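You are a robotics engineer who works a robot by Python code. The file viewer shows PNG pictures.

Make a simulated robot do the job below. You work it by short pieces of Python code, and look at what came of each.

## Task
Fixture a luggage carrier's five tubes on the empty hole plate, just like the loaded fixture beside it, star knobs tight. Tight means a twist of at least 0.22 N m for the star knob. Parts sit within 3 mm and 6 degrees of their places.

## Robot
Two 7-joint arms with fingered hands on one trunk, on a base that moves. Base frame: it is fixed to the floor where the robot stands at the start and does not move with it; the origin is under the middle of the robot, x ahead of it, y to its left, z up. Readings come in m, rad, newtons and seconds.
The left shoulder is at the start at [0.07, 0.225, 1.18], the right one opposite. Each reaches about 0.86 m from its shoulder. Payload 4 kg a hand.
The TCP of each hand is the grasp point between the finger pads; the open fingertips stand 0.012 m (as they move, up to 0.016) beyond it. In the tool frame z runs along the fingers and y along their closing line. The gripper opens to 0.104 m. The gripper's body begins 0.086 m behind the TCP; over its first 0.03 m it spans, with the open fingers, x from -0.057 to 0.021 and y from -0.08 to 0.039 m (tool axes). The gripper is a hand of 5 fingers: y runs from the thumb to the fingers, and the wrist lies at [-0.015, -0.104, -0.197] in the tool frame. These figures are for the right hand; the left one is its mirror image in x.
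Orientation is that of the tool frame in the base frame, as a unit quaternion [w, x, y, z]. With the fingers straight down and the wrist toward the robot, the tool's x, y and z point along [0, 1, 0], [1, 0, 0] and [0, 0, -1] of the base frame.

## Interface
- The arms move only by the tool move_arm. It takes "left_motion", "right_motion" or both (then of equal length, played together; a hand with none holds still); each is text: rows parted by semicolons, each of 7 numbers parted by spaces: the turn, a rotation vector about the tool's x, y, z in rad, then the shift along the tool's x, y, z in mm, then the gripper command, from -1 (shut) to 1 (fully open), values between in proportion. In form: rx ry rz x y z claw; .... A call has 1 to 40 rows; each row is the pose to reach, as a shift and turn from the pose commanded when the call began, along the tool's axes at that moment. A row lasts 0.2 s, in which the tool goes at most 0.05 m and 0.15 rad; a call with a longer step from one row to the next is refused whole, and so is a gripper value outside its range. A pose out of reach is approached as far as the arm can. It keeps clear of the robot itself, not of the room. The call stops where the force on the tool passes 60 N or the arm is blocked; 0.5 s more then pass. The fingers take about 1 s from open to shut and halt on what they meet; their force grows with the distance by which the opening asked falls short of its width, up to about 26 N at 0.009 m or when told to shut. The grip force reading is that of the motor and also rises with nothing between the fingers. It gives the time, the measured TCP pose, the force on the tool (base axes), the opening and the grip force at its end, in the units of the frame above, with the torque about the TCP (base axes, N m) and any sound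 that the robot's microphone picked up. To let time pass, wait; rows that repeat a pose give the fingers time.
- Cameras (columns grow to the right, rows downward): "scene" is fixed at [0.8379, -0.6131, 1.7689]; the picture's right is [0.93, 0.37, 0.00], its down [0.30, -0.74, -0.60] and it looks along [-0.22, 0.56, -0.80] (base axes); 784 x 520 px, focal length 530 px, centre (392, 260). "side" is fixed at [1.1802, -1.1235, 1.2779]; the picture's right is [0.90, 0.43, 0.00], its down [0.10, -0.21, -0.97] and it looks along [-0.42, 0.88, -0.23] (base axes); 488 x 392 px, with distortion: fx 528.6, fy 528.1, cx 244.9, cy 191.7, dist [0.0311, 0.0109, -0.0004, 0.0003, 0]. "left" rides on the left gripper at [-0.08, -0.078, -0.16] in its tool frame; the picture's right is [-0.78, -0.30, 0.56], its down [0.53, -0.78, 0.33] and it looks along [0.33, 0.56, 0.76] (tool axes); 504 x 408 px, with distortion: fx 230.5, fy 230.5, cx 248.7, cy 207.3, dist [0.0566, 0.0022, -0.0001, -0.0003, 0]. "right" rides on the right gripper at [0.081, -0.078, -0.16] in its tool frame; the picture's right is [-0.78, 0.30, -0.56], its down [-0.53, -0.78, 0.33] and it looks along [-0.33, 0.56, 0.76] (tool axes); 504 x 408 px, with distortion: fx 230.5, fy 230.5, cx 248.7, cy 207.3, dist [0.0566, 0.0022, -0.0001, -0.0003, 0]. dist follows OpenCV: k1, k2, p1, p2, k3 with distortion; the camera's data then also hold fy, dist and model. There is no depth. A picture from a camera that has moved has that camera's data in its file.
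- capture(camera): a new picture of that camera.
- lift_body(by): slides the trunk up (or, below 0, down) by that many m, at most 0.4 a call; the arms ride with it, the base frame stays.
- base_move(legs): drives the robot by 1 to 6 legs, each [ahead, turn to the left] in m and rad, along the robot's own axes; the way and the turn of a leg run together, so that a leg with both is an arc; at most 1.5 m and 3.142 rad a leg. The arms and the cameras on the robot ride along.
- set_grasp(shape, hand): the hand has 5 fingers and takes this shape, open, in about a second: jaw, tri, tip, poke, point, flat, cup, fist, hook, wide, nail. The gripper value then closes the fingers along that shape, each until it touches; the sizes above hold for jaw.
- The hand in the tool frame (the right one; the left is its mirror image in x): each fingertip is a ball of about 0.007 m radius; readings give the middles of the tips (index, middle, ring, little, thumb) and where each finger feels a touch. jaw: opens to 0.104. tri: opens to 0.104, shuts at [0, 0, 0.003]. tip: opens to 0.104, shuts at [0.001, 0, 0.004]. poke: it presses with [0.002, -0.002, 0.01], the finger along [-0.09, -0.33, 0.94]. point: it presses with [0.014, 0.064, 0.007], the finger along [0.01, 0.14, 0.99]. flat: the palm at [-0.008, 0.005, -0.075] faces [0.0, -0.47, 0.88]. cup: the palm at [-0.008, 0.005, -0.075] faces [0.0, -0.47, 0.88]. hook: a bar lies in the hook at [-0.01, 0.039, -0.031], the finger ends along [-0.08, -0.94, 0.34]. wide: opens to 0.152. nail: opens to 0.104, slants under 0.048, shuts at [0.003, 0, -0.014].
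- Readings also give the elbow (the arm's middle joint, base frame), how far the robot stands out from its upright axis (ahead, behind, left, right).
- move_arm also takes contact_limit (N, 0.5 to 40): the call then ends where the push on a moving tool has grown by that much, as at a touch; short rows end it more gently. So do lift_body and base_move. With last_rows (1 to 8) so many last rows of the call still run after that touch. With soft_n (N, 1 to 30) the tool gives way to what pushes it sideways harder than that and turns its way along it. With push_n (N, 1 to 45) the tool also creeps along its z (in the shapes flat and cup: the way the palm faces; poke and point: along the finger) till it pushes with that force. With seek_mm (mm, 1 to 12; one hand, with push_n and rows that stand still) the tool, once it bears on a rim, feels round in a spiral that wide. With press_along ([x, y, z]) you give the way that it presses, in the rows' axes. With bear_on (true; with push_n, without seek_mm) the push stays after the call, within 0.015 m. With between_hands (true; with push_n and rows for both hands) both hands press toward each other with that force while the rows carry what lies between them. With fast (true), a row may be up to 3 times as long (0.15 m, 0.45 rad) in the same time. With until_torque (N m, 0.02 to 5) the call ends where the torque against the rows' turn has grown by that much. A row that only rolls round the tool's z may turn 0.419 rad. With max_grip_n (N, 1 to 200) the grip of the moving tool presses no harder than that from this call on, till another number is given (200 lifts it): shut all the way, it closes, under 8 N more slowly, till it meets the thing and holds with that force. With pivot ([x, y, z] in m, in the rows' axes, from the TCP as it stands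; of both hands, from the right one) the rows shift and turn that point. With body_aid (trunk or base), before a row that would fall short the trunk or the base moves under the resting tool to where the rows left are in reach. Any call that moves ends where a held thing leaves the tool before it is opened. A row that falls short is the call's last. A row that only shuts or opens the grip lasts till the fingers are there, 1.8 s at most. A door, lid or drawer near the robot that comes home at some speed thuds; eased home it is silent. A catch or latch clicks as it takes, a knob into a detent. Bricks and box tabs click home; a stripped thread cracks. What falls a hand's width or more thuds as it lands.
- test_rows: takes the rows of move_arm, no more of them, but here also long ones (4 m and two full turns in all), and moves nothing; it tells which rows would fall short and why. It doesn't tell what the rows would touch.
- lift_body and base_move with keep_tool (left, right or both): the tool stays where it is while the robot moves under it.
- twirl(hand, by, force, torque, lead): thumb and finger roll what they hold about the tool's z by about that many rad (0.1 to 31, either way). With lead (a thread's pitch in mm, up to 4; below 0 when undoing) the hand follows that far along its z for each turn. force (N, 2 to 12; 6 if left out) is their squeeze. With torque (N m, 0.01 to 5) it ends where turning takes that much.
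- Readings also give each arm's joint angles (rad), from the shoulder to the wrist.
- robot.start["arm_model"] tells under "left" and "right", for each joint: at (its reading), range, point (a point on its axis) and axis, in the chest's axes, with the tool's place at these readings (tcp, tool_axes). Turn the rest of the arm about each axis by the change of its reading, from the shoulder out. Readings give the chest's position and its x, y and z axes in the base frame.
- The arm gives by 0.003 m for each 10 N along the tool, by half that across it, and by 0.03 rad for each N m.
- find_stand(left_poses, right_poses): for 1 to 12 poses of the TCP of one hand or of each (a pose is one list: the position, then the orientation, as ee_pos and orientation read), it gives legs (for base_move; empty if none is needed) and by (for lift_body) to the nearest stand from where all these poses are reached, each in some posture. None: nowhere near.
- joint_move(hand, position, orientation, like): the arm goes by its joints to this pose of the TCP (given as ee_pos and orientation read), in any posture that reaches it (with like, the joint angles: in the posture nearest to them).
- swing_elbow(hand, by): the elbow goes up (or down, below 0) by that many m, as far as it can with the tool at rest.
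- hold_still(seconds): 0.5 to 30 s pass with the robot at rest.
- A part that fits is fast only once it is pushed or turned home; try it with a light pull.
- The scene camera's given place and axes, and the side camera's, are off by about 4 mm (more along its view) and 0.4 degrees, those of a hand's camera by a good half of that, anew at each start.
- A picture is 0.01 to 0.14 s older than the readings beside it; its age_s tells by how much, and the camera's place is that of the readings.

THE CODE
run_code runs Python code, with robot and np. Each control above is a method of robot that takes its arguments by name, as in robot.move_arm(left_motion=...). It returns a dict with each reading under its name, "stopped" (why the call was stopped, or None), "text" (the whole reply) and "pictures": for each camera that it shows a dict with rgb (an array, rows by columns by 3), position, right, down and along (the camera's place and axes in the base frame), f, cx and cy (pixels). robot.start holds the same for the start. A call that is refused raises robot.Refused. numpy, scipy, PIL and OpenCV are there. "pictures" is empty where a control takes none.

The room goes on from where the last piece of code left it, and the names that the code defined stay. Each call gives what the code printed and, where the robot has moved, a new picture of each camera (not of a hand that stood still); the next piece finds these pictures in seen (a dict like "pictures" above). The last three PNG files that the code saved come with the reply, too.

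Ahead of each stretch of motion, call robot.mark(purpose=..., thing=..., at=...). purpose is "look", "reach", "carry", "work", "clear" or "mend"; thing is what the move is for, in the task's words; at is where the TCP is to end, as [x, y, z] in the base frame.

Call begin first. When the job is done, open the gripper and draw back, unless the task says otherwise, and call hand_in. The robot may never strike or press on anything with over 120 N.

Request:
begin()

```text
The code runs in /workdir/runs/start0.
clock: 0.0
left_ee_pos: [0.4968, 0.2048, 1.1322]
left_orientation: [0.0, 0.707, 0.707, 0.0]
left_force: [0.4, 0.9, 0.7]
left_moment: [0.01, -0.01, -0.02]
left_opening: 0.1037
left_grasp_force: 0.0
left_shape: jaw
left_fingertips: [[-0.0057, 0.0575, 0.0028], [0.0106, 0.0592, 0.0038], [0.0275, 0.0599, 0.0006], [0.0431, 0.0561, -0.0179], [0.0, -0.0593, 0.0025]]
left_joint angles: [1.271, 0.73, -0.646, 2.093, 1.047, -2.011, 0.922]
left_elbow: [0.3135, 0.4342, 1.123]
right_ee_pos: [0.449, -0.2331, 1.1149]
right_orientation: [0.001, 0.707, 0.707, 0.0]
right_force: [-0.6, -0.3, 1.0]
right_moment: [-0.01, 0.0, 0.0]
right_opening: 0.1038
right_grasp_force: 0.0
right_shape: jaw
right_fingertips: [[0.0053, 0.058, 0.0031], [-0.0114, 0.0582, 0.0043], [-0.0283, 0.0585, -0.0001], [-0.0435, 0.0564, -0.0185], [-0.0009, -0.0591, 0.0022]]
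right_joint angles: [1.276, 0.977, -0.693, 2.276, 1.218, -1.888, 1.019]
right_elbow: [0.26, -0.4904, 1.1353]
trunk travel left (down, up): [-0.675, 0.265]
robot x, y, heading: [-0.003, -0.0009, 0.0]
stands out: [0.573, 0.27, 0.514, 0.569]
chest position: [0.0004, -0.0, 1.1806]
chest axes: [[1.0, 0.0, -0.0002], [0.0, 1.0, 0.0], [0.0002, 0.0, 1.0]]
at 0 s; pictures: scene, right, left, side
```

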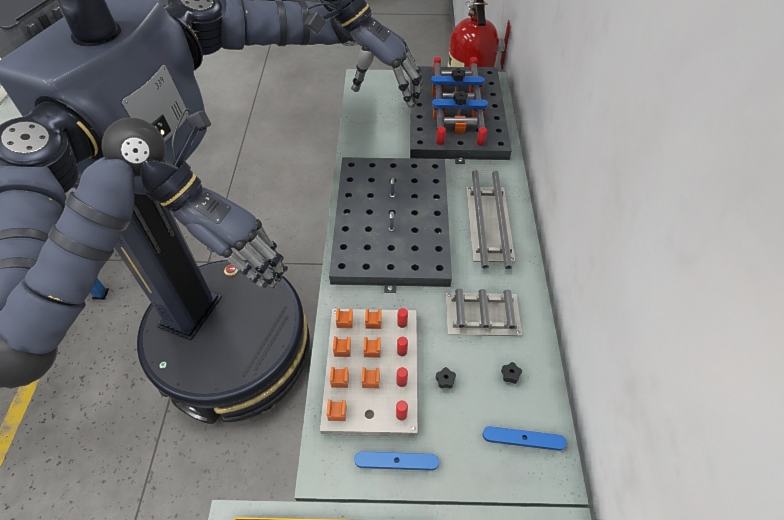

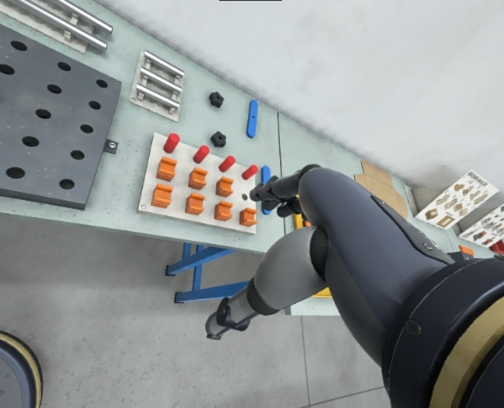

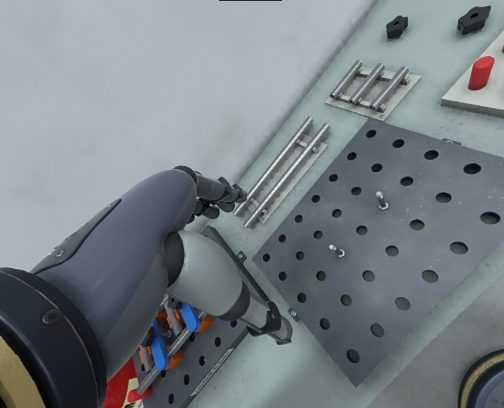

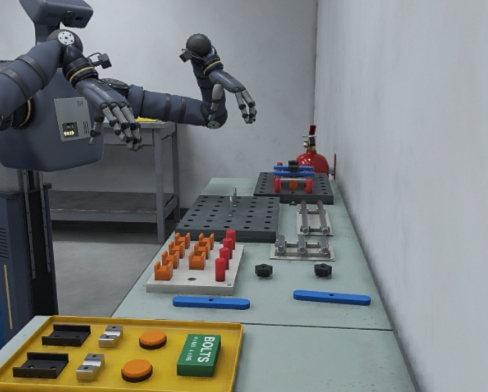

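```python
import numpy as np, cv2, os, json
from PIL import Image
print(os.getcwd(), os.listdir('.'))
S=robot.start
print({k:v for k,v in S.items() if k not in('pictures','text')})
for k,p in S['pictures'].items():
    print(k,{a:b for a,b in p.items() if a!='rgb'}, p['rgb'].shape)
def crop(p,box,s,name):
    im=p['rgb'] if isinstance(p,dict) else p
    x0,y0,x1,y1=box
    c=cv2.resize(im[y0:y1,x0:x1],None,fx=s,fy=s,interpolation=cv2.INTER_CUBIC)
    Image.fromarray(c).save(name)
P0=S['pictures']
crop(P0['scene'],(400,50,530,170),8,'a.png')
crop(P0['scene'],(310,280,590,490),4,'b.png')
crop(P0['side'],(240,140,350,210),9,'c.png')
```

```text
/workdir/runs/start0 ['now.json', '.link', '.new', '.mark', '.shown', 'printed.txt', 'pics']
{'stopped': None, 'clock': 0.0, 'left_ee_pos': [0.4968, 0.2048, 1.1322], 'left_orientation': [0.0, 0.707, 0.707, 0.0], 'left_force': [0.4, 0.9, 0.7], 'left_moment': [0.01, -0.01, -0.02], 'left_opening': 0.1037, 'left_grasp_force': 0.0, 'left_shape': 'jaw', 'left_fingertips': [[-0.0057, 0.0575, 0.0028], [0.0106, 0.0592, 0.0038], [0.0275, 0.0599, 0.0006], [0.0431, 0.0561, -0.0179], [0.0, -0.0593, 0.0025]], 'left_joint angles': [1.271, 0.73, -0.646, 2.093, 1.047, -2.011, 0.922], 'left_elbow': [0.3135, 0.4342, 1.123], 'right_ee_pos': [0.449, -0.2331, 1.1149], 'right_orientation': [0.001, 0.707, 0.707, 0.0], 'right_force': [-0.6, -0.3, 1.0], 'right_moment': [-0.01, 0.0, 0.0], 'right_opening': 0.1038, 'right_grasp_force': 0.0, 'right_shape': 'jaw', 'right_fingertips': [[0.0053, 0.058, 0.0031], [-0.0114, 0.0582, 0.0043], [-0.0283, 0.0585, -0.0001], [-0.0435, 0.0564, -0.0185], [-0.0009, -0.0591, 0.0022]], 'right_joint angles': [1.276, 0.977, -0.693, 2.276, 1.218, -1.888, 1.019], 'right_elbow': [0.26, -0.4904, 1.1353], 'trunk travel left (down, up)':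 [-0.675, 0.265], 'robot x, y, heading': [-0.003, -0.0009, 0.0], 'stands out': [0.573, 0.27, 0.514, 0.569], 'chest position': [0.0004, -0.0, 1.1806], 'chest axes': [[1.0, 0.0, -0.0002], [0.0, 1.0, 0.0], [0.0002, 0.0, 1.0]], 'arm_model': {'left': {'at': [1.27043, 0.72937, -0.6449, 2.09335, 1.04667, -2.0101, 0.92153], 'range': [[-1.15192, 2.96706], [-0.40143, 2.56563], [-2.56563, 2.56563], [0.03491, 2.51327], [-2.86234, 2.86234], [-2.00713, 2.00713], [-3.00197, 3.00197]], 'point': [[0.0698, 0.155, 0.0001], [0.0698, 0.225, 0.0001], [0.1403, 0.291, -0.0217], [0.3172, 0.436, -0.0598], [0.3537, 0.3715, 0.0092], [0.3918, 0.2196, 0.1502], [0.4249, 0.2196, 0.1063]], 'axis': [[0.0, -1.0, 0.0], [0.2956, 0.0, 0.9553], [-0.7122, -0.6664, 0.2204], [0.3311, -0.5958, -0.7317], [-0.181, 0.721, -0.6689], [-0.6361, -0.6045, -0.4795], [-0.6019, 0.0, 0.7985]], 'slides': [False, False, False, False, False, False, False], 'tcp': [0.4963, 0.2046, -0.047], 'tool_axes': [[0.0, 1.0, 0.0], [1.0, 0.0, 0.0001], [0.0001, 0.0, -1.0]]}, 'right': {'at': [1.27549, 0.97756, -0.6929, 2.27504, 1.21824, -1.8881, 1.0191], 'range': [[-1.15192, 2.96706], [-0.40143, 2.56563], [-2.56563, 2.56563], [0.03491, 2.51327], [-2.86234, 2.86234], [-2.00713, 2.00713], [-3.00197, 3.00197]], 'point': [[0.0698, -0.155, 0.0001], [0.0698, -0.225, 0.0001], [0.1227, -0.3071, -0.016], [0.2609, -0.4914, -0.0419], [0.2994, -0.4192, 0.0176], [0.3437, -0.2487, 0.1333], [0.3768, -0.2487, 0.0894]], 'axis': [[0.0, -1.0, 0.0], [-0.2908, 0.0, -0.9568], [0.5349, -0.8291, -0.1626], [-0.4246, -0.4301, 0.7967], [0.2103, 0.809, 0.5488], [0.6799, -0.5245, 0.5125], [0.6018, -0.0003, -0.7986]], 'slides': [False, False, False, False, False, False, False], 'tcp': [0.4482, -0.2337, -0.064], 'tool_axes': [[0.0005, 1.0, 0.0], [1.0, -0.0005, 0.0], [0.0,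 0.0, -1.0]]}}}
scene {'position': array([ 0.8379, -0.6131,  1.7689]), 'right': array([0.9281, 0.3722, 0.    ]), 'down': array([ 0.297 , -0.7405, -0.6029]), 'along': array([-0.2244,  0.5596, -0.7978]), 'f': 529.7, 'cx': 392.0, 'cy': 260.0, 'age_s': 0.083} (520, 784, 3)
right {'position': array([ 0.3711, -0.1513,  1.2759]), 'right': array([ 0.2947, -0.7771,  0.5561]), 'down': array([-0.7773, -0.5335, -0.3334]), 'along': array([ 0.5558, -0.334 , -0.7612]), 'f': 230.5, 'cx': 248.7, 'cy': 207.3, 'fy': 230.5, 'dist': array([ 0.0566,  0.0022, -0.0001, -0.0003,  0.    ]), 'model': 'radial', 'age_s': 0.075} (408, 504, 3)
left {'position': array([0.4191, 0.1255, 1.2917]), 'right': array([-0.2972, -0.7759, -0.5565]), 'down': array([-0.7765,  0.5355, -0.3318]), 'along': array([ 0.5555,  0.3335, -0.7617]), 'f': 230.5, 'cx': 248.7, 'cy': 207.3, 'fy': 230.5, 'dist': array([ 0.0566,  0.0022, -0.0001, -0.0003,  0.    ]), 'model': 'radial', 'age_s': 0.089} (408, 504, 3)
side {'position': array([ 1.1802, -1.1235,  1.2779]), 'right': array([0.9012, 0.4334, 0.    ]), 'down': array([ 0.0996, -0.207 , -0.9733]), 'along': array([-0.4219,  0.8771, -0.2297]), 'f': 528.6, 'cx': 244.9, 'cy': 191.7, 'fy': 528.1, 'dist': array([ 0.0311,  0.0109, -0.0004,  0.0003,  0.    ]), 'model': 'radial', 'age_s': 0.087} (392, 488, 3)
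at 0 s; pictures: a.png, b.png, c.png
```

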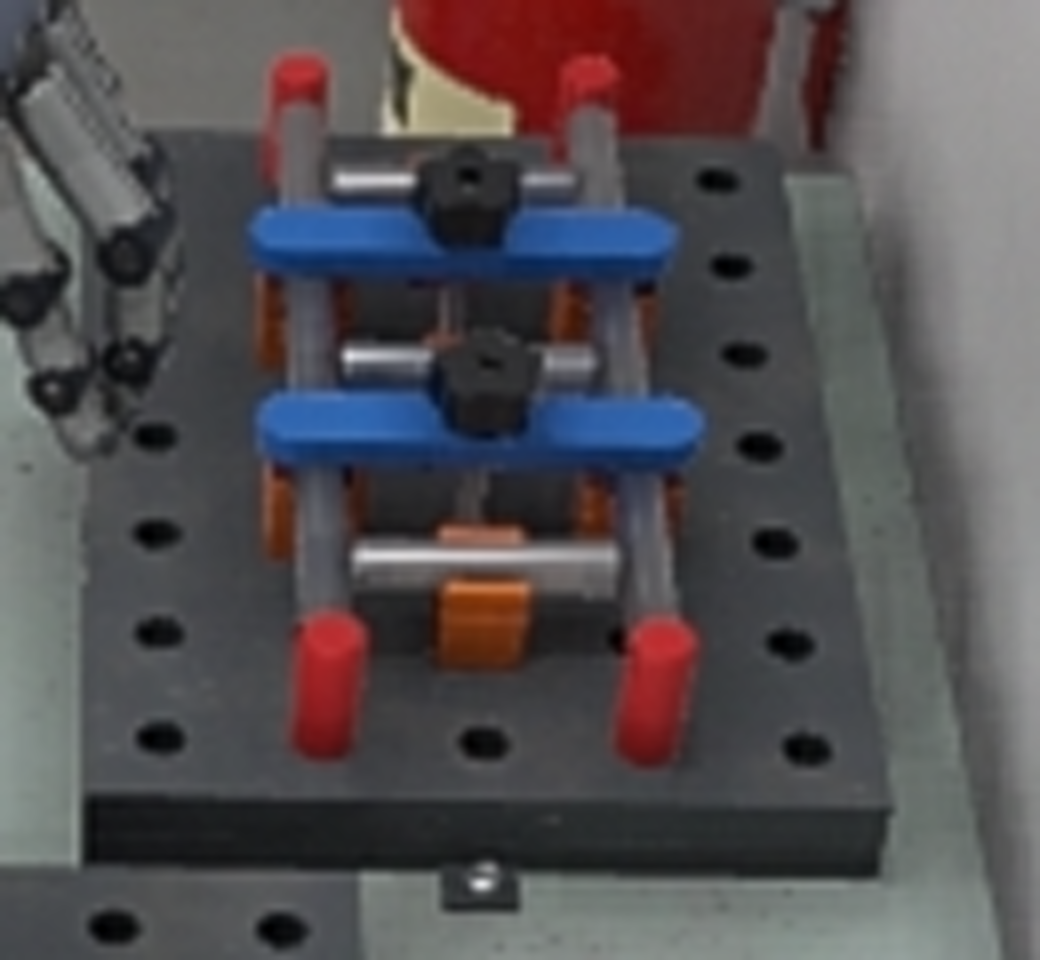

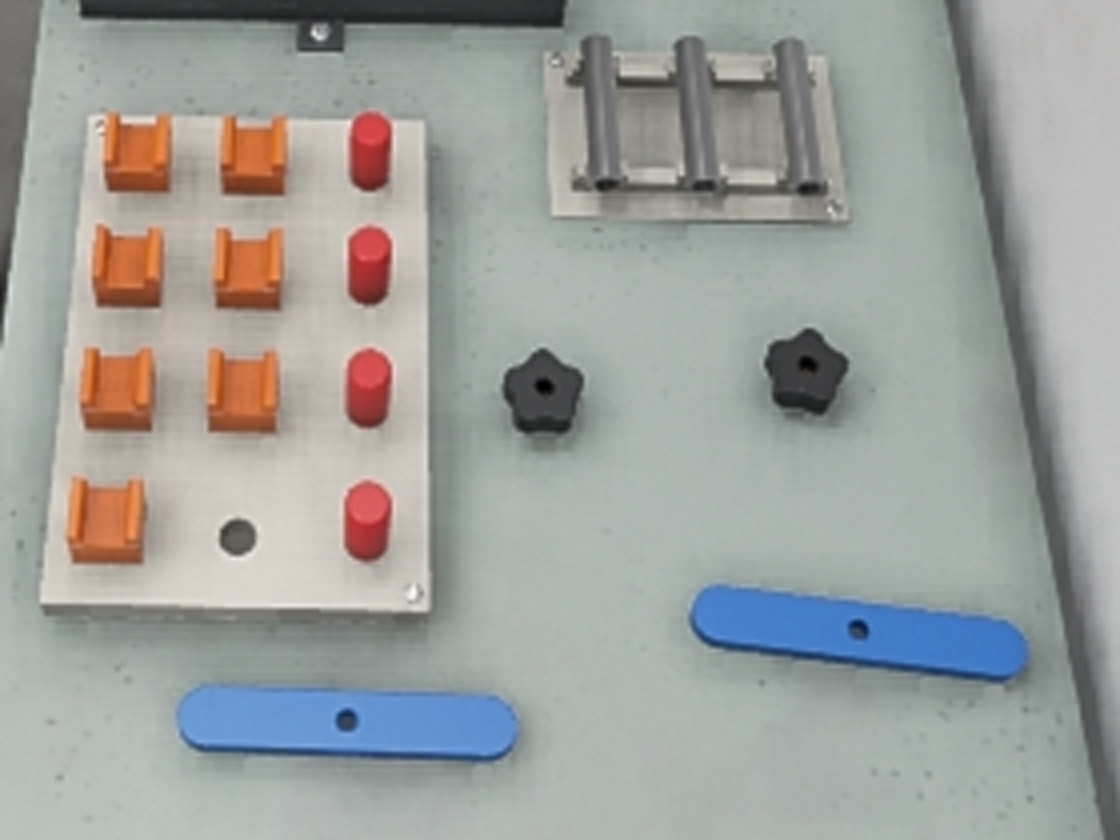

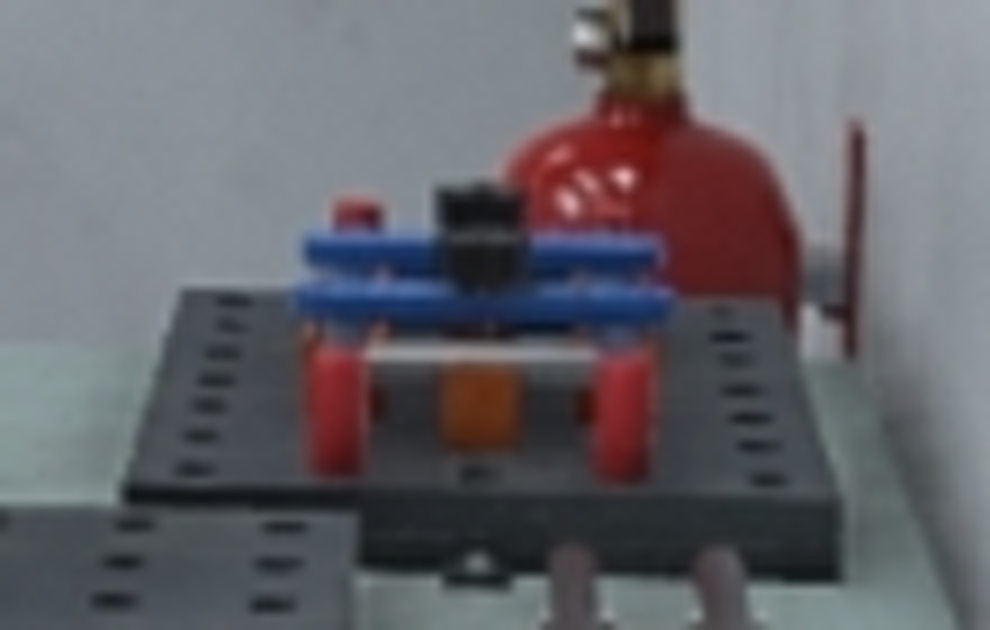

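```python
crop(P0['scene'],(320,145,530,300),5,'a.png')
crop(P0['left'],(100,210,300,408),5,'b.png')
crop(P0['side'],(140,180,390,320),5,'c.png')
print(open('now.json').read()[:1500]); print(os.listdir('pics'))
```

```text
{"scene": "pics/001_scene", "right": "pics/001_right", "left": "pics/001_left", "side": "pics/001_side"}
['001_scene.png', '001_right.png', '000_scene.png', '000_left.json', '001_right.json', '000_left.png', '000_scene.json', '001_side.png', '001_side.json', '000_right.png', '001_left.png', '001_left.json', '000_side.json', '001_scene.json', '000_right.json', '000_side.png']
at 0 s; pictures: a.png, b.png, c.png
```

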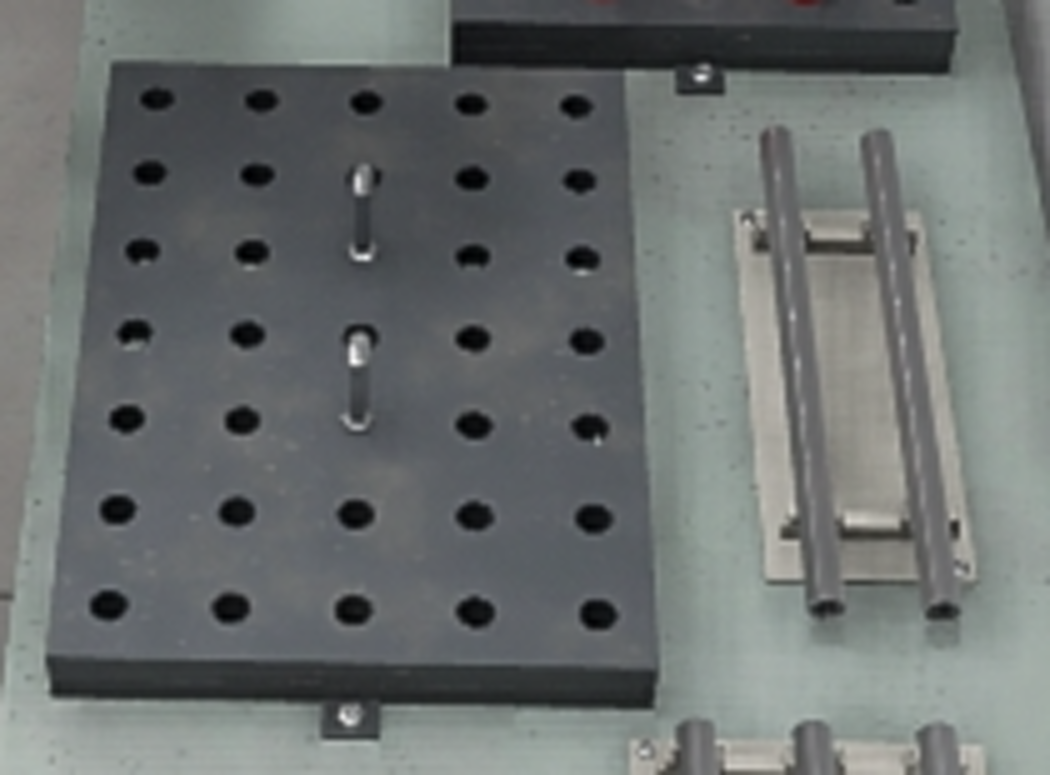

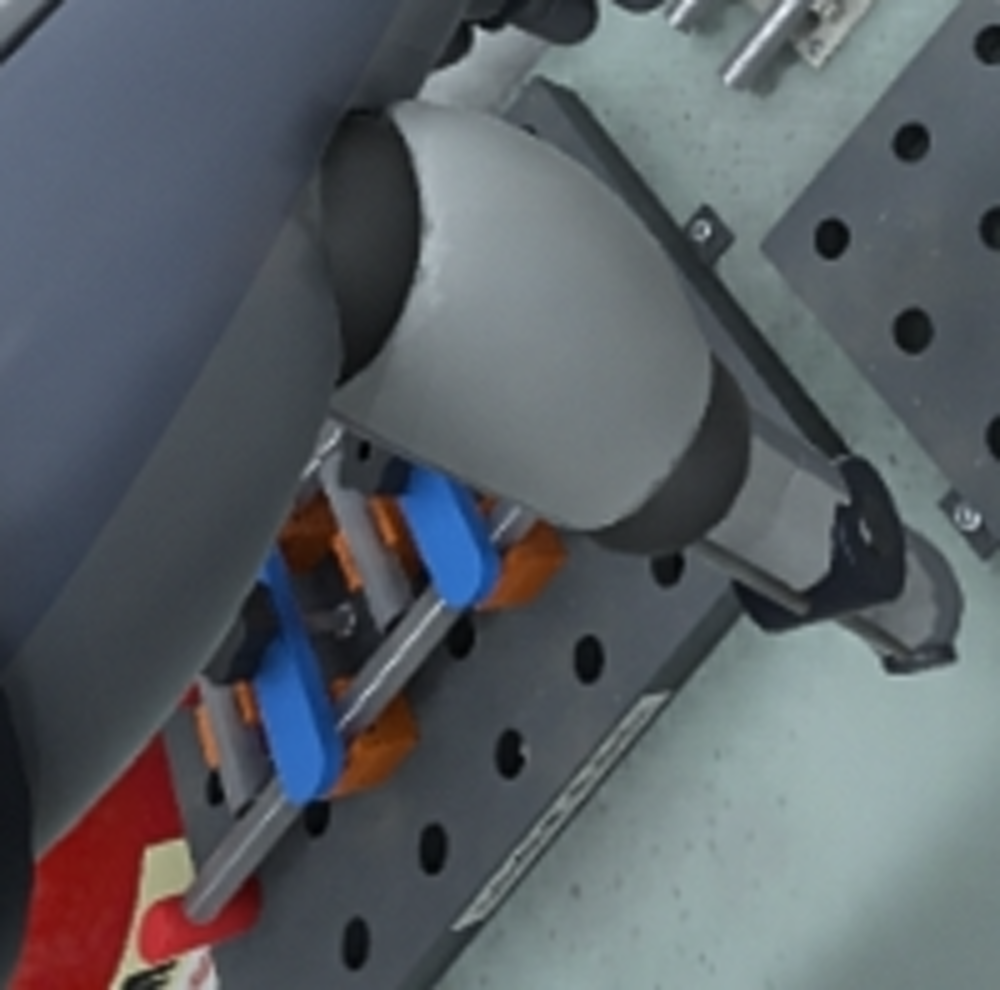

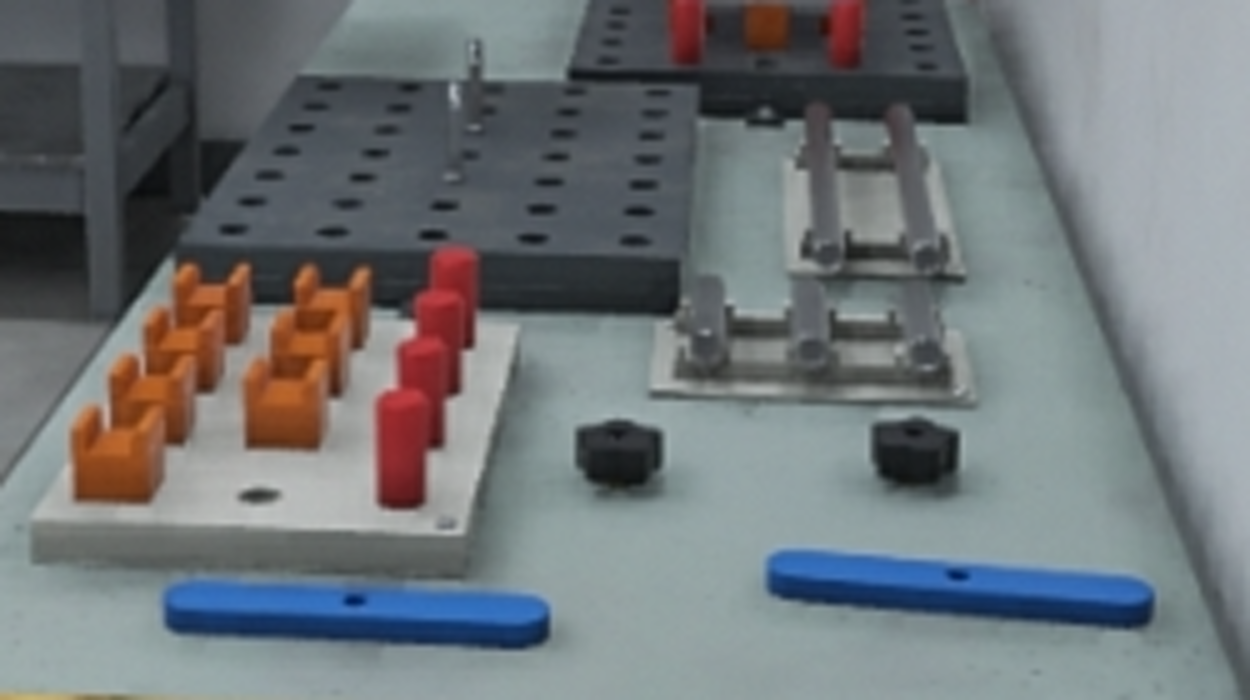

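```python
crop(P0['right'],(120,40,300,240),5,'a.png')
crop(P0['left'],(220,0,504,250),4,'b.png')
crop(P0['left'],(240,110,504,400),4,'c.png')
```

```text
at 0 s; pictures: a.png, b.png, c.png
```

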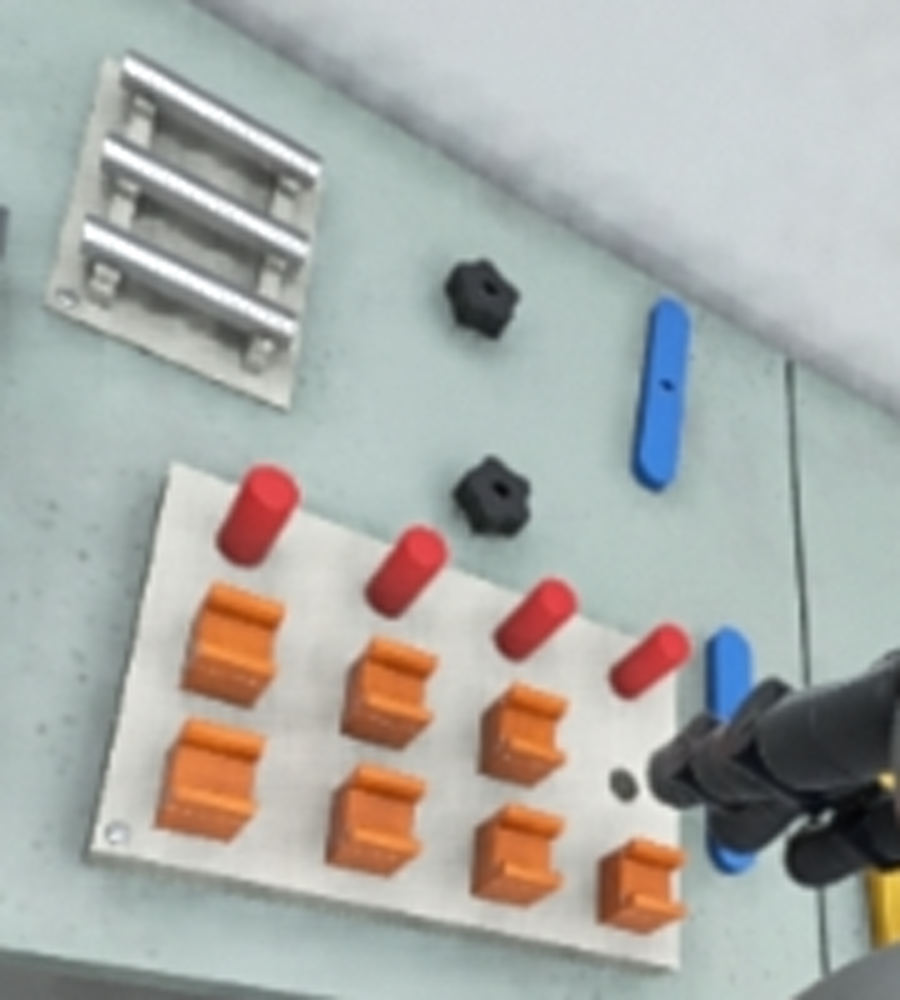

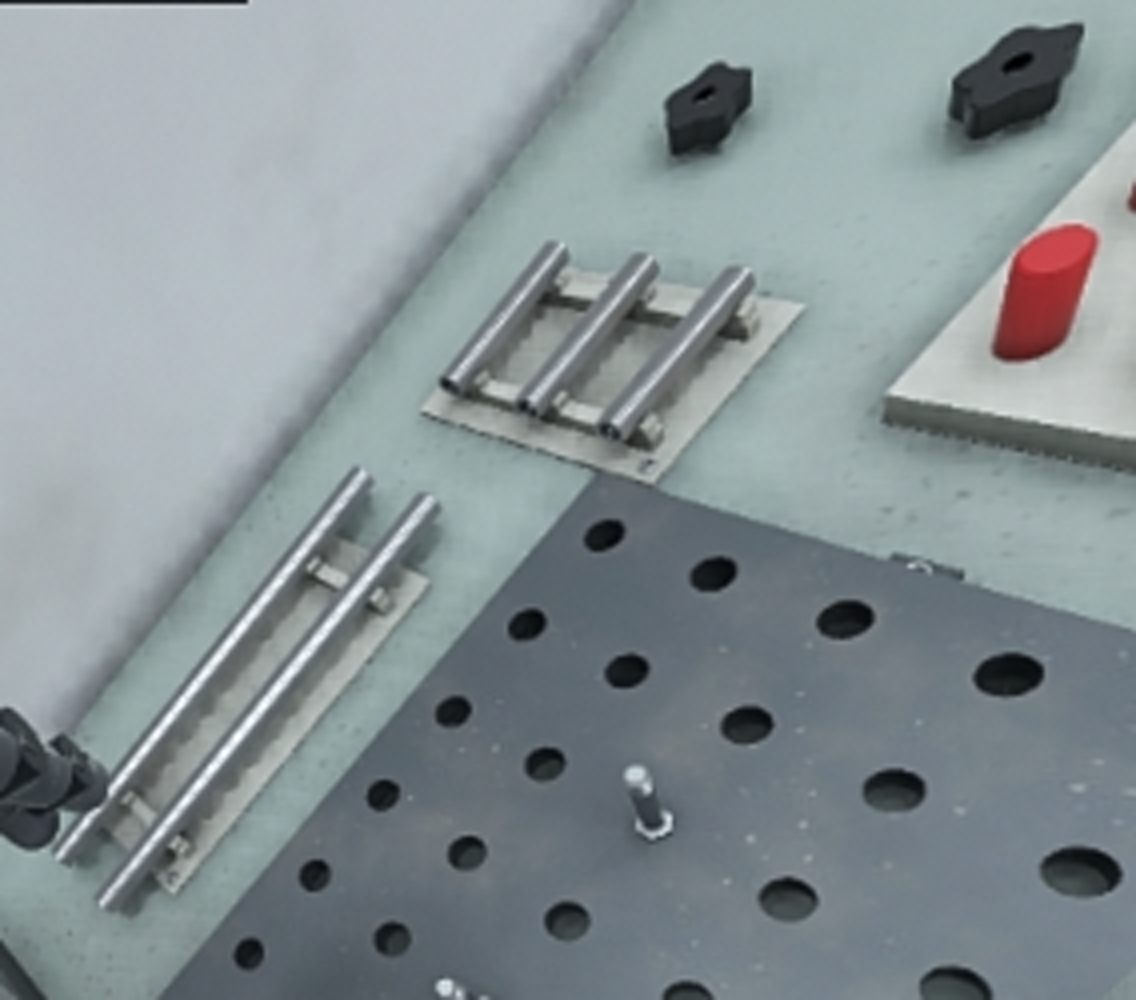

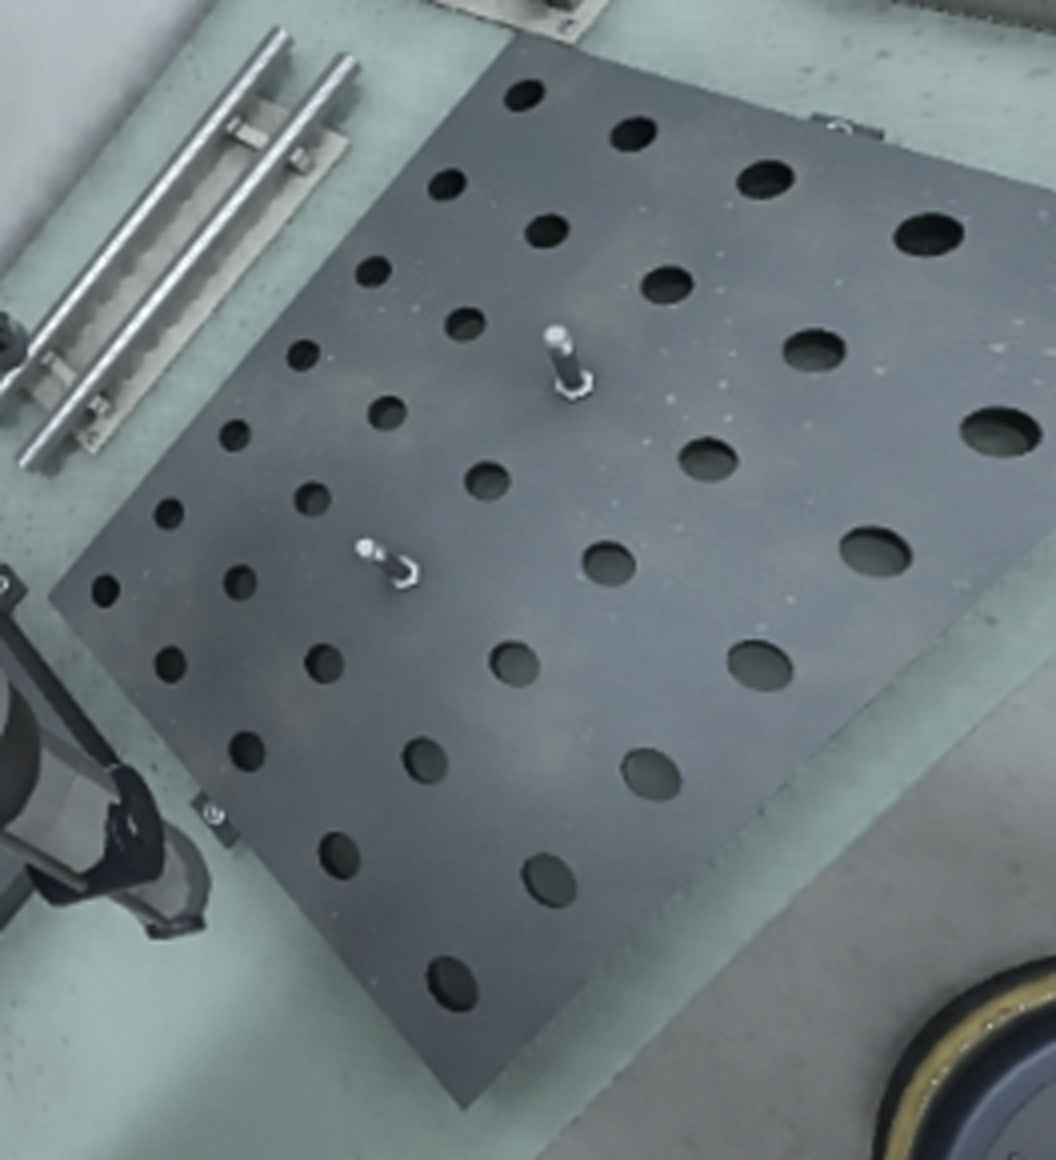

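```python
from scipy.spatial.transform import Rotation as Rot
from scipy.optimize import least_squares
np.set_printoptions(precision=4,suppress=True,linewidth=160)
def camR(p):
    R=np.array([p['right'],p['down'],p['along']],float)
    U,_,Vt=np.linalg.svd(R); return U@Vt
def Kd(p):
    K=np.array([[p['f'],0,p['cx']],[0,p.get('fy',p['f']),p['cy']],[0,0,1.]])
    d=np.array(p.get('dist',np.zeros(5)),float); return K,d
def proj(p,X,R=None,C=None):
    X=np.atleast_2d(np.array(X,float))
    R=camR(p) if R is None else R; C=np.array(p['position']) if C is None else C
    K,d=Kd(p); c=(X-C)@R.T; x=c[:,0]/c[:,2]; y=c[:,1]/c[:,2]; r2=x*x+y*y
    k=1+d[0]*r2+d[1]*r2*r2+d[4]*r2**3
    xd=x*k+2*d[2]*x*y+d[3]*(r2+2*x*x); yd=y*k+d[2]*(r2+2*y*y)+2*d[3]*x*y
    return np.stack([K[0,0]*xd+K[0,2],K[1,1]*yd+K[1,2]],1)
def ray(p,uv):
    K,d=Kd(p); n=cv2.undistortPointsIter(np.array(uv,float).reshape(-1,1,2),K,d,None,None,(3,100,1e-10)).reshape(-1,2)
    v=np.c_[n,np.ones(len(n))]@camR(p); return v/np.linalg.norm(v,axis=1)[:,None]
def onz(p,uv,z):
    v=ray(p,uv); C=np.array(p['position']); t=(z-C[2])/v[:,2]; return C+v*t[:,None]
def tri(obs):
    A=np.zeros((3,3)); b=np.zeros(3)
    for p,uv in obs:
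        v=ray(p,uv)[0]; M=np.eye(3)-np.outer(v,v); A+=M; b+=M@np.array(p['position'])
    X=np.linalg.solve(A,b); return X,[ (proj(p,X)[0]-np.array(uv)).round(1) for p,uv in obs]
def uncrop(uv,box,s): return (np.array(uv,float)+0.5)/s-0.5+np.array(box[:2])
# holes: (i along +x' col 0..4, j along +y' row 0..6)
sc={(0,6):(157,98),(1,6):(261,100),(2,6):(366,102),(3,6):(471,104),(4,6):(576,106),
(0,5):(150,173),(1,5):(257,175),(3,5):(472,178),(4,5):(579,181),
(0,4):(143,251),(1,4):(252,253),(3,4):(473,257),(4,4):(582,259),
(0,3):(135,333),(1,3):(247,335),(3,3):(473,339),(4,3):(586,341),
(0,2):(127,418),(1,2):(242,421),(3,2):(474,425),(4,2):(590,428),
(0,1):(118,510),(1,1):(237,512),(2,1):(356,514),(3,1):(475,516),(4,1):(594,519),
(0,0):(109,606),(1,0):(231,608),(2,0):(353,610),(3,0):(475,612),(4,0):(598,615)}
sc={k:uncrop(v,(320,145),5) for k,v in sc.items()}
lf={(4,0):(524,95),(3,0):(633,133),(2,0):(765,179),(1,0):(929,235),(4,1):(447,185),(3,1):(547,231),(2,1):(666,285),(1,1):(814,350),(0,1):(1001,432),
(4,2):(373,271),(3,2):(465,324),(1,2):(708,459),(0,2):(876,552),(4,3):(303,355),(3,3):(387,412),(2,3):(487,480),(1,3):(609,563),(0,3):(760,665),
(4,4):(234,436),(3,4):(312,499),(1,4):(514,663),(0,4):(651,774),(4,5):(169,514),(3,5):(240,582),(2,5):(324,663),(1,5):(425,760),(0,5):(549,880),
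(4,6):(105,591),(3,6):(170,664),(2,6):(247,751),(1,6):(339,855),(0,6):(452,984)}
lf={k:uncrop(v,(240,110),4) for k,v in lf.items()}
for k in sc:
    if k in lf: print(k,*tri([(P0['scene'],sc[k]),(P0['left'],lf[k])]))
```

```text
(0, 6) [0.3974 0.2306 0.8969] [array([ 1.4, -0.3]), array([2.5, 2. ])]
(1, 6) [0.4439 0.2476 0.8975] [array([ 1.2, -0.5]), array([2. , 1.2])]
(2, 6) [0.4902 0.2653 0.8972] [array([ 1. , -0.5]), array([1.5, 0.7])]
(3, 6) [0.5366 0.2831 0.8968] [array([ 0.8, -0.6]), array([1.2, 0.5])]
(4, 6) [0.5829 0.3012 0.8957] [array([ 0.6, -0.5]), array([0.9, 0.3])]
(0, 5) [0.4148 0.185  0.8949] [array([ 1.5, -0.3]), array([2.8, 2. ])]
(1, 5) [0.4613 0.2022 0.8954] [array([ 1.3, -0.4]), array([2.2, 1.2])]
(3, 5) [0.5543 0.2374 0.8957] [array([ 0.9, -0.6]), array([1.3, 0.5])]
(4, 5) [0.6007 0.2553 0.8945] [array([ 0.8, -0.6]), array([1.1, 0.3])]
(0, 4) [0.4323 0.1389 0.8935] [array([ 1.5, -0.3]), array([3.1, 1.8])]
(1, 4) [0.4788 0.1563 0.894 ] [array([ 1.4, -0.4]), array([2.5, 1.3])]
(3, 4) [0.5721 0.1918 0.8937] [array([ 1. , -0.6]), array([1.5, 0.5])]
(4, 4) [0.6184 0.2096 0.8935] [array([ 0.9, -0.7]), array([1.3, 0.4])]
(0, 3) [0.4497 0.0924 0.8925] [array([ 1.6, -0.2]), array([3.4, 1.7])]
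(1, 3) [0.4963 0.1099 0.893 ] [array([ 1.5, -0.4]), array([2.7, 1.2])]
(3, 3) [0.5898 0.1452 0.8932] [array([ 1.1, -0.6]), array([1.7, 0.5])]
(4, 3) [0.6363 0.1631 0.8927] [array([ 0.9, -0.6]), array([1.3, 0.4])]
(0, 2) [0.4672 0.0461 0.892 ] [array([ 1.6, -0.2]), array([3.7, 1.5])]
(1, 2) [0.514  0.0635 0.8921] [array([ 1.6, -0.4]), array([2.9, 1.1])]
(3, 2) [0.6074 0.0992 0.8921] [array([ 1.2, -0.6]), array([1.8, 0.5])]
(4, 2) [0.6545 0.1166 0.892 ] [array([ 1.1, -0.7]), array([1.5, 0.4])]
(0, 1) [ 0.4849 -0.0008  0.8908] [array([ 1.7, -0.2]), array([4.3, 1.3])]
(1, 1) [0.5319 0.0169 0.8912] [array([ 1.6, -0.3]), array([3.2, 0.9])]
(2, 1) [0.5787 0.0349 0.8913] [array([ 1.5, -0.5]), array([2.5, 0.7])]
(3, 1) [0.6253 0.0525 0.8914] [array([ 1.3, -0.5]), array([1.9, 0.5])]
(4, 1) [0.6723 0.0701 0.8911] [array([ 1.2, -0.6]), array([1.6, 0.4])]
(1, 0) [ 0.5495 -0.0299  0.8905] [array([ 1.7, -0.3]), array([3.5, 0.7])]
(2, 0) [ 0.5964 -0.0121  0.8909] [array([ 1.6, -0.5]), array([2.8, 0.5])]
(3, 0) [0.6432 0.0057 0.8912] [array([ 1.5, -0.6]), array([2.3, 0.4])]
(4, 0) [0.6901 0.0235 0.8905] [array([ 1.3, -0.6]), array([1.8, 0.3])]
at 0 s; pictures: none, as the robot has not moved
```

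```python
from scipy.ndimage import map_coordinates, gaussian_filter
def gray(p): return p['rgb'].astype(float).mean(2)
def fit_circle(p,Xc,r,uv0=None,search=2.5,sign=+1,chan=None,n=48,iters=3,fitr=True):
    """refine pixel position of the centre of a horizontal circle; sign=+1: brighter outside"""
    g=gray(p) if chan is None else chan
    a=np.linspace(0,2*np.pi,n,endpoint=False)
    E=proj(p,np.array(Xc)+r*np.c_[np.cos(a),np.sin(a),0*a]); c0=proj(p,Xc)[0]
    T=np.roll(E,-1,0)-np.roll(E,1,0); N=np.c_[T[:,1],-T[:,0]]; N/=np.linalg.norm(N,axis=1)[:,None]
    if ((E-c0)*N).sum()<0: N=-N
    off=np.zeros(2) if uv0 is None else np.array(uv0)-c0; dr=0
    for it in range(iters):
        s=np.arange(-search,search+.01,.1)
        Q=(E+off+dr*N)[:,None,:]+s[None,:,None]*N[:,None,:]
        V=map_coordinates(g,[Q[...,1],Q[...,0]],order=3,mode='nearest')
        G=sign*np.gradient(V,axis=1)*10 if sign else np.abs(np.gradient(V,axis=1))*10
        k=G.argmax(1); w=G.max(1).clip(0); d=s[k]+dr
        w=np.minimum(w,np.median(w)); w[(k==0)|(k==len(s)-1)]=0
        if w.sum()<=0: return None
        A=np.c_[N,np.ones(n)]
        W=w/w.max()
        for _ in range(5):
            x=np.linalg.lstsq(A*W[:,None],d*W,rcond=None)[0]; res=d-A@x
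            W=w/w.max()/(1+(res/0.3)**2)
        off=off+x[:2]; dr=x[2]; search=max(1.2,search*0.7)
    return c0+off,dr,np.median(np.abs(res)),np.median(w)
th=np.radians(20.7); O=np.array([0.5025,-0.047,0.892])
def grid(O,th,i,j): return np.array(O)+0.05*(i*np.array([np.cos(th),np.sin(th),0])+j*np.array([-np.sin(th),np.cos(th),0]))
def overlay(p,pts,box,s,name,lines=(),col=(255,255,0)):
    x0,y0,x1,y1=box
    c=cv2.resize(p['rgb'][y0:y1,x0:x1],None,fx=s,fy=s,interpolation=cv2.INTER_CUBIC).copy()
    T=lambda uv:(np.array(uv)-[x0,y0]+.5)*s-.5
    for uv in pts:
        q=T(uv); cv2.circle(c,(int(round(q[0]*16)),int(round(q[1]*16))),2*16,col,-1,cv2.LINE_AA,4)
    for L in lines:
        q=(T(L)*16).round().astype(np.int32); cv2.polylines(c,[q],False,col,1,cv2.LINE_AA,4)
    Image.fromarray(c).save(name)
allh=[(i,j) for i in range(5) for j in range(7) if (i,j) not in((2,2),(2,4))]
overlay(P0['right'],proj(P0['right'],[grid(O,th,*k) for k in allh]),(0,0,160,220),5,'a.png')
overlay(P0['side'],proj(P0['side'],[grid(O,th,*k) for k in allh]),(165,165,345,245),7,'b.png')
for k in list(sc)[:4]: print(k,sc[k],fit_circle(P0['scene'],grid(O,th,*k),0.008,sc[k]))
for k in list(lf)[:9]: print(k,lf[k],fit_circle(P0['left'],grid(O,th,*k),0.008,lf[k]))
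```

```text
(0, 6) [351.  164.2] (array([350.9428, 164.3536]), np.float64(-0.13409073559400891), np.float64(0.06800716359100731), np.float64(47.36210601483258))
(1, 6) [371.8 164.6] (array([371.8763, 164.6493]), np.float64(-0.14602127003550305), np.float64(0.028489379928469366), np.float64(49.71016971473142))
(2, 6) [392.8 165. ] (array([392.7438, 165.1003]), np.float64(-0.16191394863700936), np.float64(0.13098528901878004), np.float64(53.704039508556136))
(3, 6) [413.8 165.4] (array([413.8066, 165.4467]), np.float64(-0.1886709657504683), np.float64(0.056127469629605214), np.float64(58.489787016808314))
(4, 0) [370.625 133.375] (array([370.5465, 133.4153]), np.float64(-0.08800694153091627), np.float64(0.035430595406643346), np.float64(62.8758892578978))
(3, 0) [397.875 142.875] (array([397.7856, 143.1476]), np.float64(-0.10919764533900066), np.float64(0.0769570226163295), np.float64(66.5874867860895))
(2, 0) [430.875 154.375] (array([430.7148, 154.5153]), np.float64(-0.029095577700529566), np.float64(0.09340826488704823), np.float64(77.16589753632667))
(1, 0) [471.875 168.375] (array([471.5419, 168.3381]), np.float64(-0.09970397014762498), np.float64(0.07677619141902253), np.float64(78.9228780354935))
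(4, 1) [351.375 155.875] (array([351.2356, 155.7876]), np.float64(-0.05054369523849316), np.float64(0.06307999746291157), np.float64(63.556897171285655))
(3, 1) [376.375 167.375] (array([376.1515, 167.3745]), np.float64(-0.10685804140199442), np.float64(0.04524119326698235), np.float64(67.9027055789006))
(2, 1) [406.125 180.875] (array([406.1365, 180.8742]), np.float64(-0.08292983993294485), np.float64(0.00908951018502309), np.float64(69.1206588354076))
(1, 1) [443.125 197.125] (array([442.9555, 197.2203]), np.float64(-0.0818843068686922), np.float64(0.09332447533060438), np.float64(64.04126944722725))
(0, 1) [489.875 217.625] (array([489.5132, 217.5402]), np.float64(-0.015040387877697082), np.float64(0.06172863721007865), np.float64(69.64700031643386))
at 0 s; pictures: a.png, b.png
```

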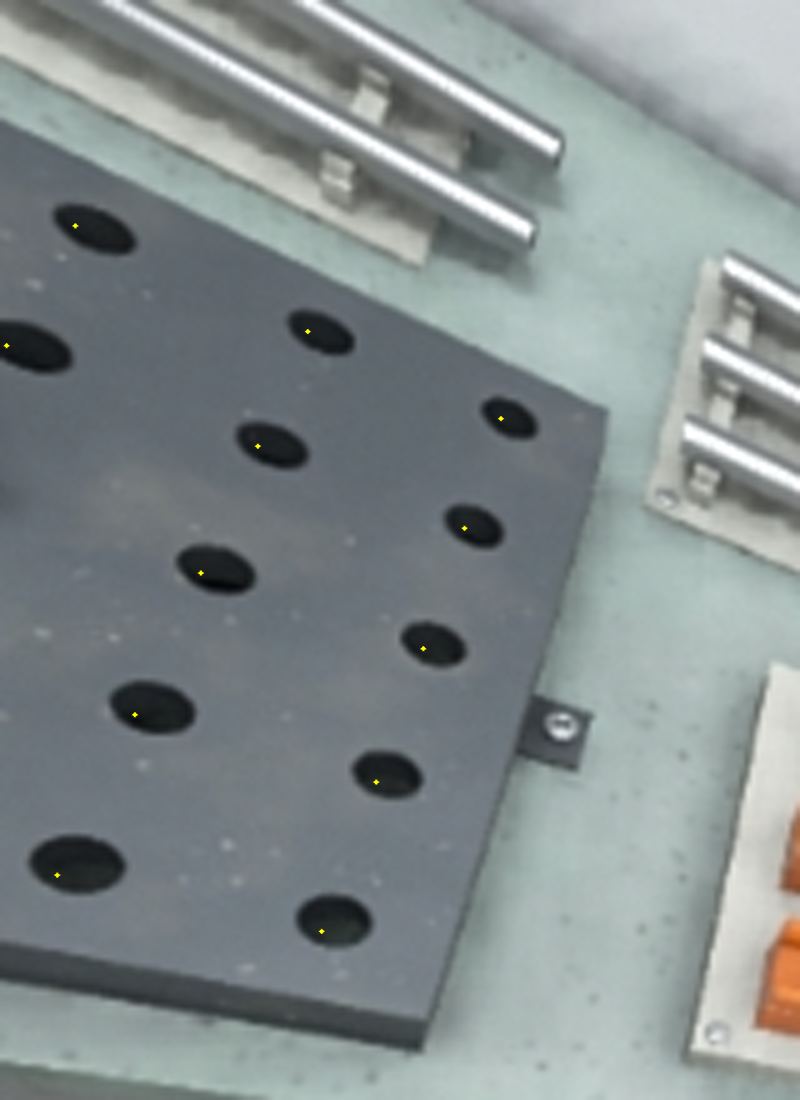

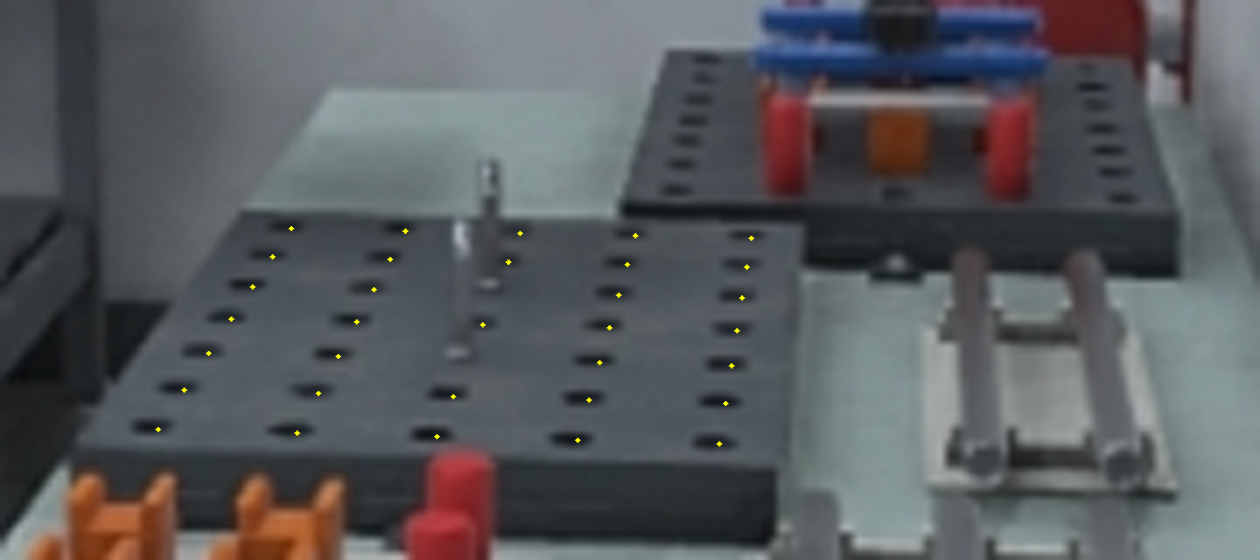

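```python
OBS=[]  # (picture, camname, key, uv, sigma)
def add_holes(p,cam,O,th,keys,init=None,shift=(0,0),search=2.5,tag='H',r=0.008,maxres=0.25,verbose=False):
    out=[]
    H,W=p['rgb'].shape[:2]
    for k in keys:
        X=grid(O,th,*k); u0=proj(p,X)[0]+shift if init is None else init[k]
        if not(6<u0[0]<W-6 and 6<u0[1]<H-6): continue
        f=fit_circle(p,X,r,u0,search=search)
        if f is None: continue
        ok=f[2]<maxres and abs(f[1])<0.5 and f[3]>10
        if verbose: print(k,f[0]-u0,np.round(f[1:],2),ok)
        if ok: out.append((p,cam,(tag,)+k,f[0],0.15))
    return out
OBS+=add_holes(P0['scene'],'scene',O,th,list(sc),sc)
OBS+=add_holes(P0['left'],'left',O,th,list(lf),lf)
rt={(4,0):(509,418),(3,0):(474,526),(2,0):(434,644),(1,0):(387,774),(0,0):(334,921),(4,1):(321,332),(3,1):(272,445),(2,1):(216,569),(1,1):(152,707),(0,1):(77,864),(4,2):(94,229)}
rt={k:uncrop(v,(0,0),5) for k,v in rt.items()}
OBS+=add_holes(P0['right'],'right',O,th,list(rt),rt)
o=add_holes(P0['side'],'side',O,th,[k for k in allh if k not in((2,3),(2,5))],shift=(-0.8,-0.2),search=1.5,verbose=False)
OBS+=[(a,b,c,d,0.3) for a,b,c,d,e in o]
print(len(OBS),len(o))
CAMS=['scene','side','left','right']
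def corr(p,d):
    R=camR(p); C=np.array(p['position'])+R.T@d[:3]; R2=Rot.from_rotvec(d[3:]).as_matrix()@R
    q=dict(p); q['position']=C; q['right'],q['down'],q['along']=R2; return q
PRI={'scene':np.array([.004,.004,.006,.005,.005,.005]),'side':np.array([.004,.004,.006,.005,.005,.005]),'left':np.array([.002,.002,.003,.003,.003,.003]),'right':np.array([.002,.002,.003,.003,.003,.003])}
def BA(OBS,pl0,verbose=True):
    pics=[]
    for o in OBS:
        if not any(o[0] is q for q,_ in pics): pics.append((o[0],o[1]))
    hp=[i for i,(q,c) in enumerate(pics) if c in('left','right')]
    groups=[[o for o in OBS if o[0] is q] for q,_ in pics]
    free=sorted({o[2] for o in OBS if o[2][0]=='F'})
    f0=[tri([(o[0],o[3]) for o in OBS if o[2]==k])[0] for k in free]
    tags=list(pl0)
    x0=np.r_[np.zeros(24),np.concatenate([pl0[t] for t in tags]),np.zeros(6*len(hp)),np.ravel(f0)]
    def unpack(x):
        D={c:x[6*i:6*i+6] for i,c in enumerate(CAMS)}; n=24
        PL={t:x[n+4*i:n+4*i+4] for i,t in enumerate(tags)}; n+=4*len(tags)
        E={h:x[n+6*i:n+6*i+6] for i,h in enumerate(hp)}; n+=6*len(hp)
        F={k:x[n+3*i:n+3*i+3] for i,k in enumerate(free)}
        return D,PL,E,F
    def res(x,split=False):
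        D,PL,E,F=unpack(x); r=[]
        for i,((q,c),g) in enumerate(zip(pics,groups)):
            X=[F[o[2]] if o[2][0]=='F' else grid(PL[o[2][0]][:3],PL[o[2][0]][3],*o[2][1:]) for o in g]
            e=(proj(corr(q,D[c]+E.get(i,0)),X)-np.array([o[3] for o in g]))
            r.append(e if split else (e/np.array([o[4] for o in g])[:,None]).ravel())
        if split: return r
        r+= [D[c]/PRI[c] for c in CAMS]+[E[h]/np.array([.0004]*3+[.001]*3) for h in hp]
        if 'L' in PL: r.append([(PL['L'][2]-PL['H'][2])/0.0003])
        return np.concatenate(r)
    s=least_squares(res,x0,loss='soft_l1',f_scale=2,x_scale=1e-3)
    D,PL,E,F=unpack(s.x); cov=np.linalg.inv(s.jac.T@s.jac); sd=unpack(np.sqrt(np.diag(cov)))
    if verbose:
        for c in CAMS: print(c,D[c]*1000,'+-',(sd[0][c]*1000).round(1))
        for t in PL: print(t,PL[t],np.degrees(PL[t][3]),'+-',sd[1][t]*1000)
        print('rms',[(c,len(e),round(float(np.sqrt((e**2).mean())),2)) for (q,c),e in zip(pics,res(s.x,True))])
        for k in F: print(k,F[k],sd[3][k]*1000)
    return D,PL,E,F
D,PL,E,F=BA(OBS,{'H':np.r_[O,th]})
```

```text
104 30
scene [ 0.5041 -1.8208 10.0452  2.239  -5.9405  2.525 ] +- [2.1 1.9 1.9 1.1 1.5 1.6]
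side [ 1.3687  1.5867  0.2116  1.6768 -3.1769  0.6114] +- [2.7 2.4 2.9 1.4 1.9 1.9]
left [-0.1373 -0.7004  0.9144  0.2842 -2.0713 -1.0365] +- [1.5 1.5 1.8 1.7 1.6 1.7]
right [ 0.8196  0.9081 -2.0236 -0.6273  0.6483  1.4435] +- [1.6 1.5 1.9 1.9 2.2 2. ]
H [ 0.5065 -0.0464  0.8892  0.3608] 20.671625743316696 +- [1.5659 1.4692 1.7272 1.7284]
rms [('scene', 31, 0.05), ('left', 32, 0.05), ('right', 11, 0.03), ('side', 30, 0.16)]
at 0 s; pictures: none, as the robot has not moved
```

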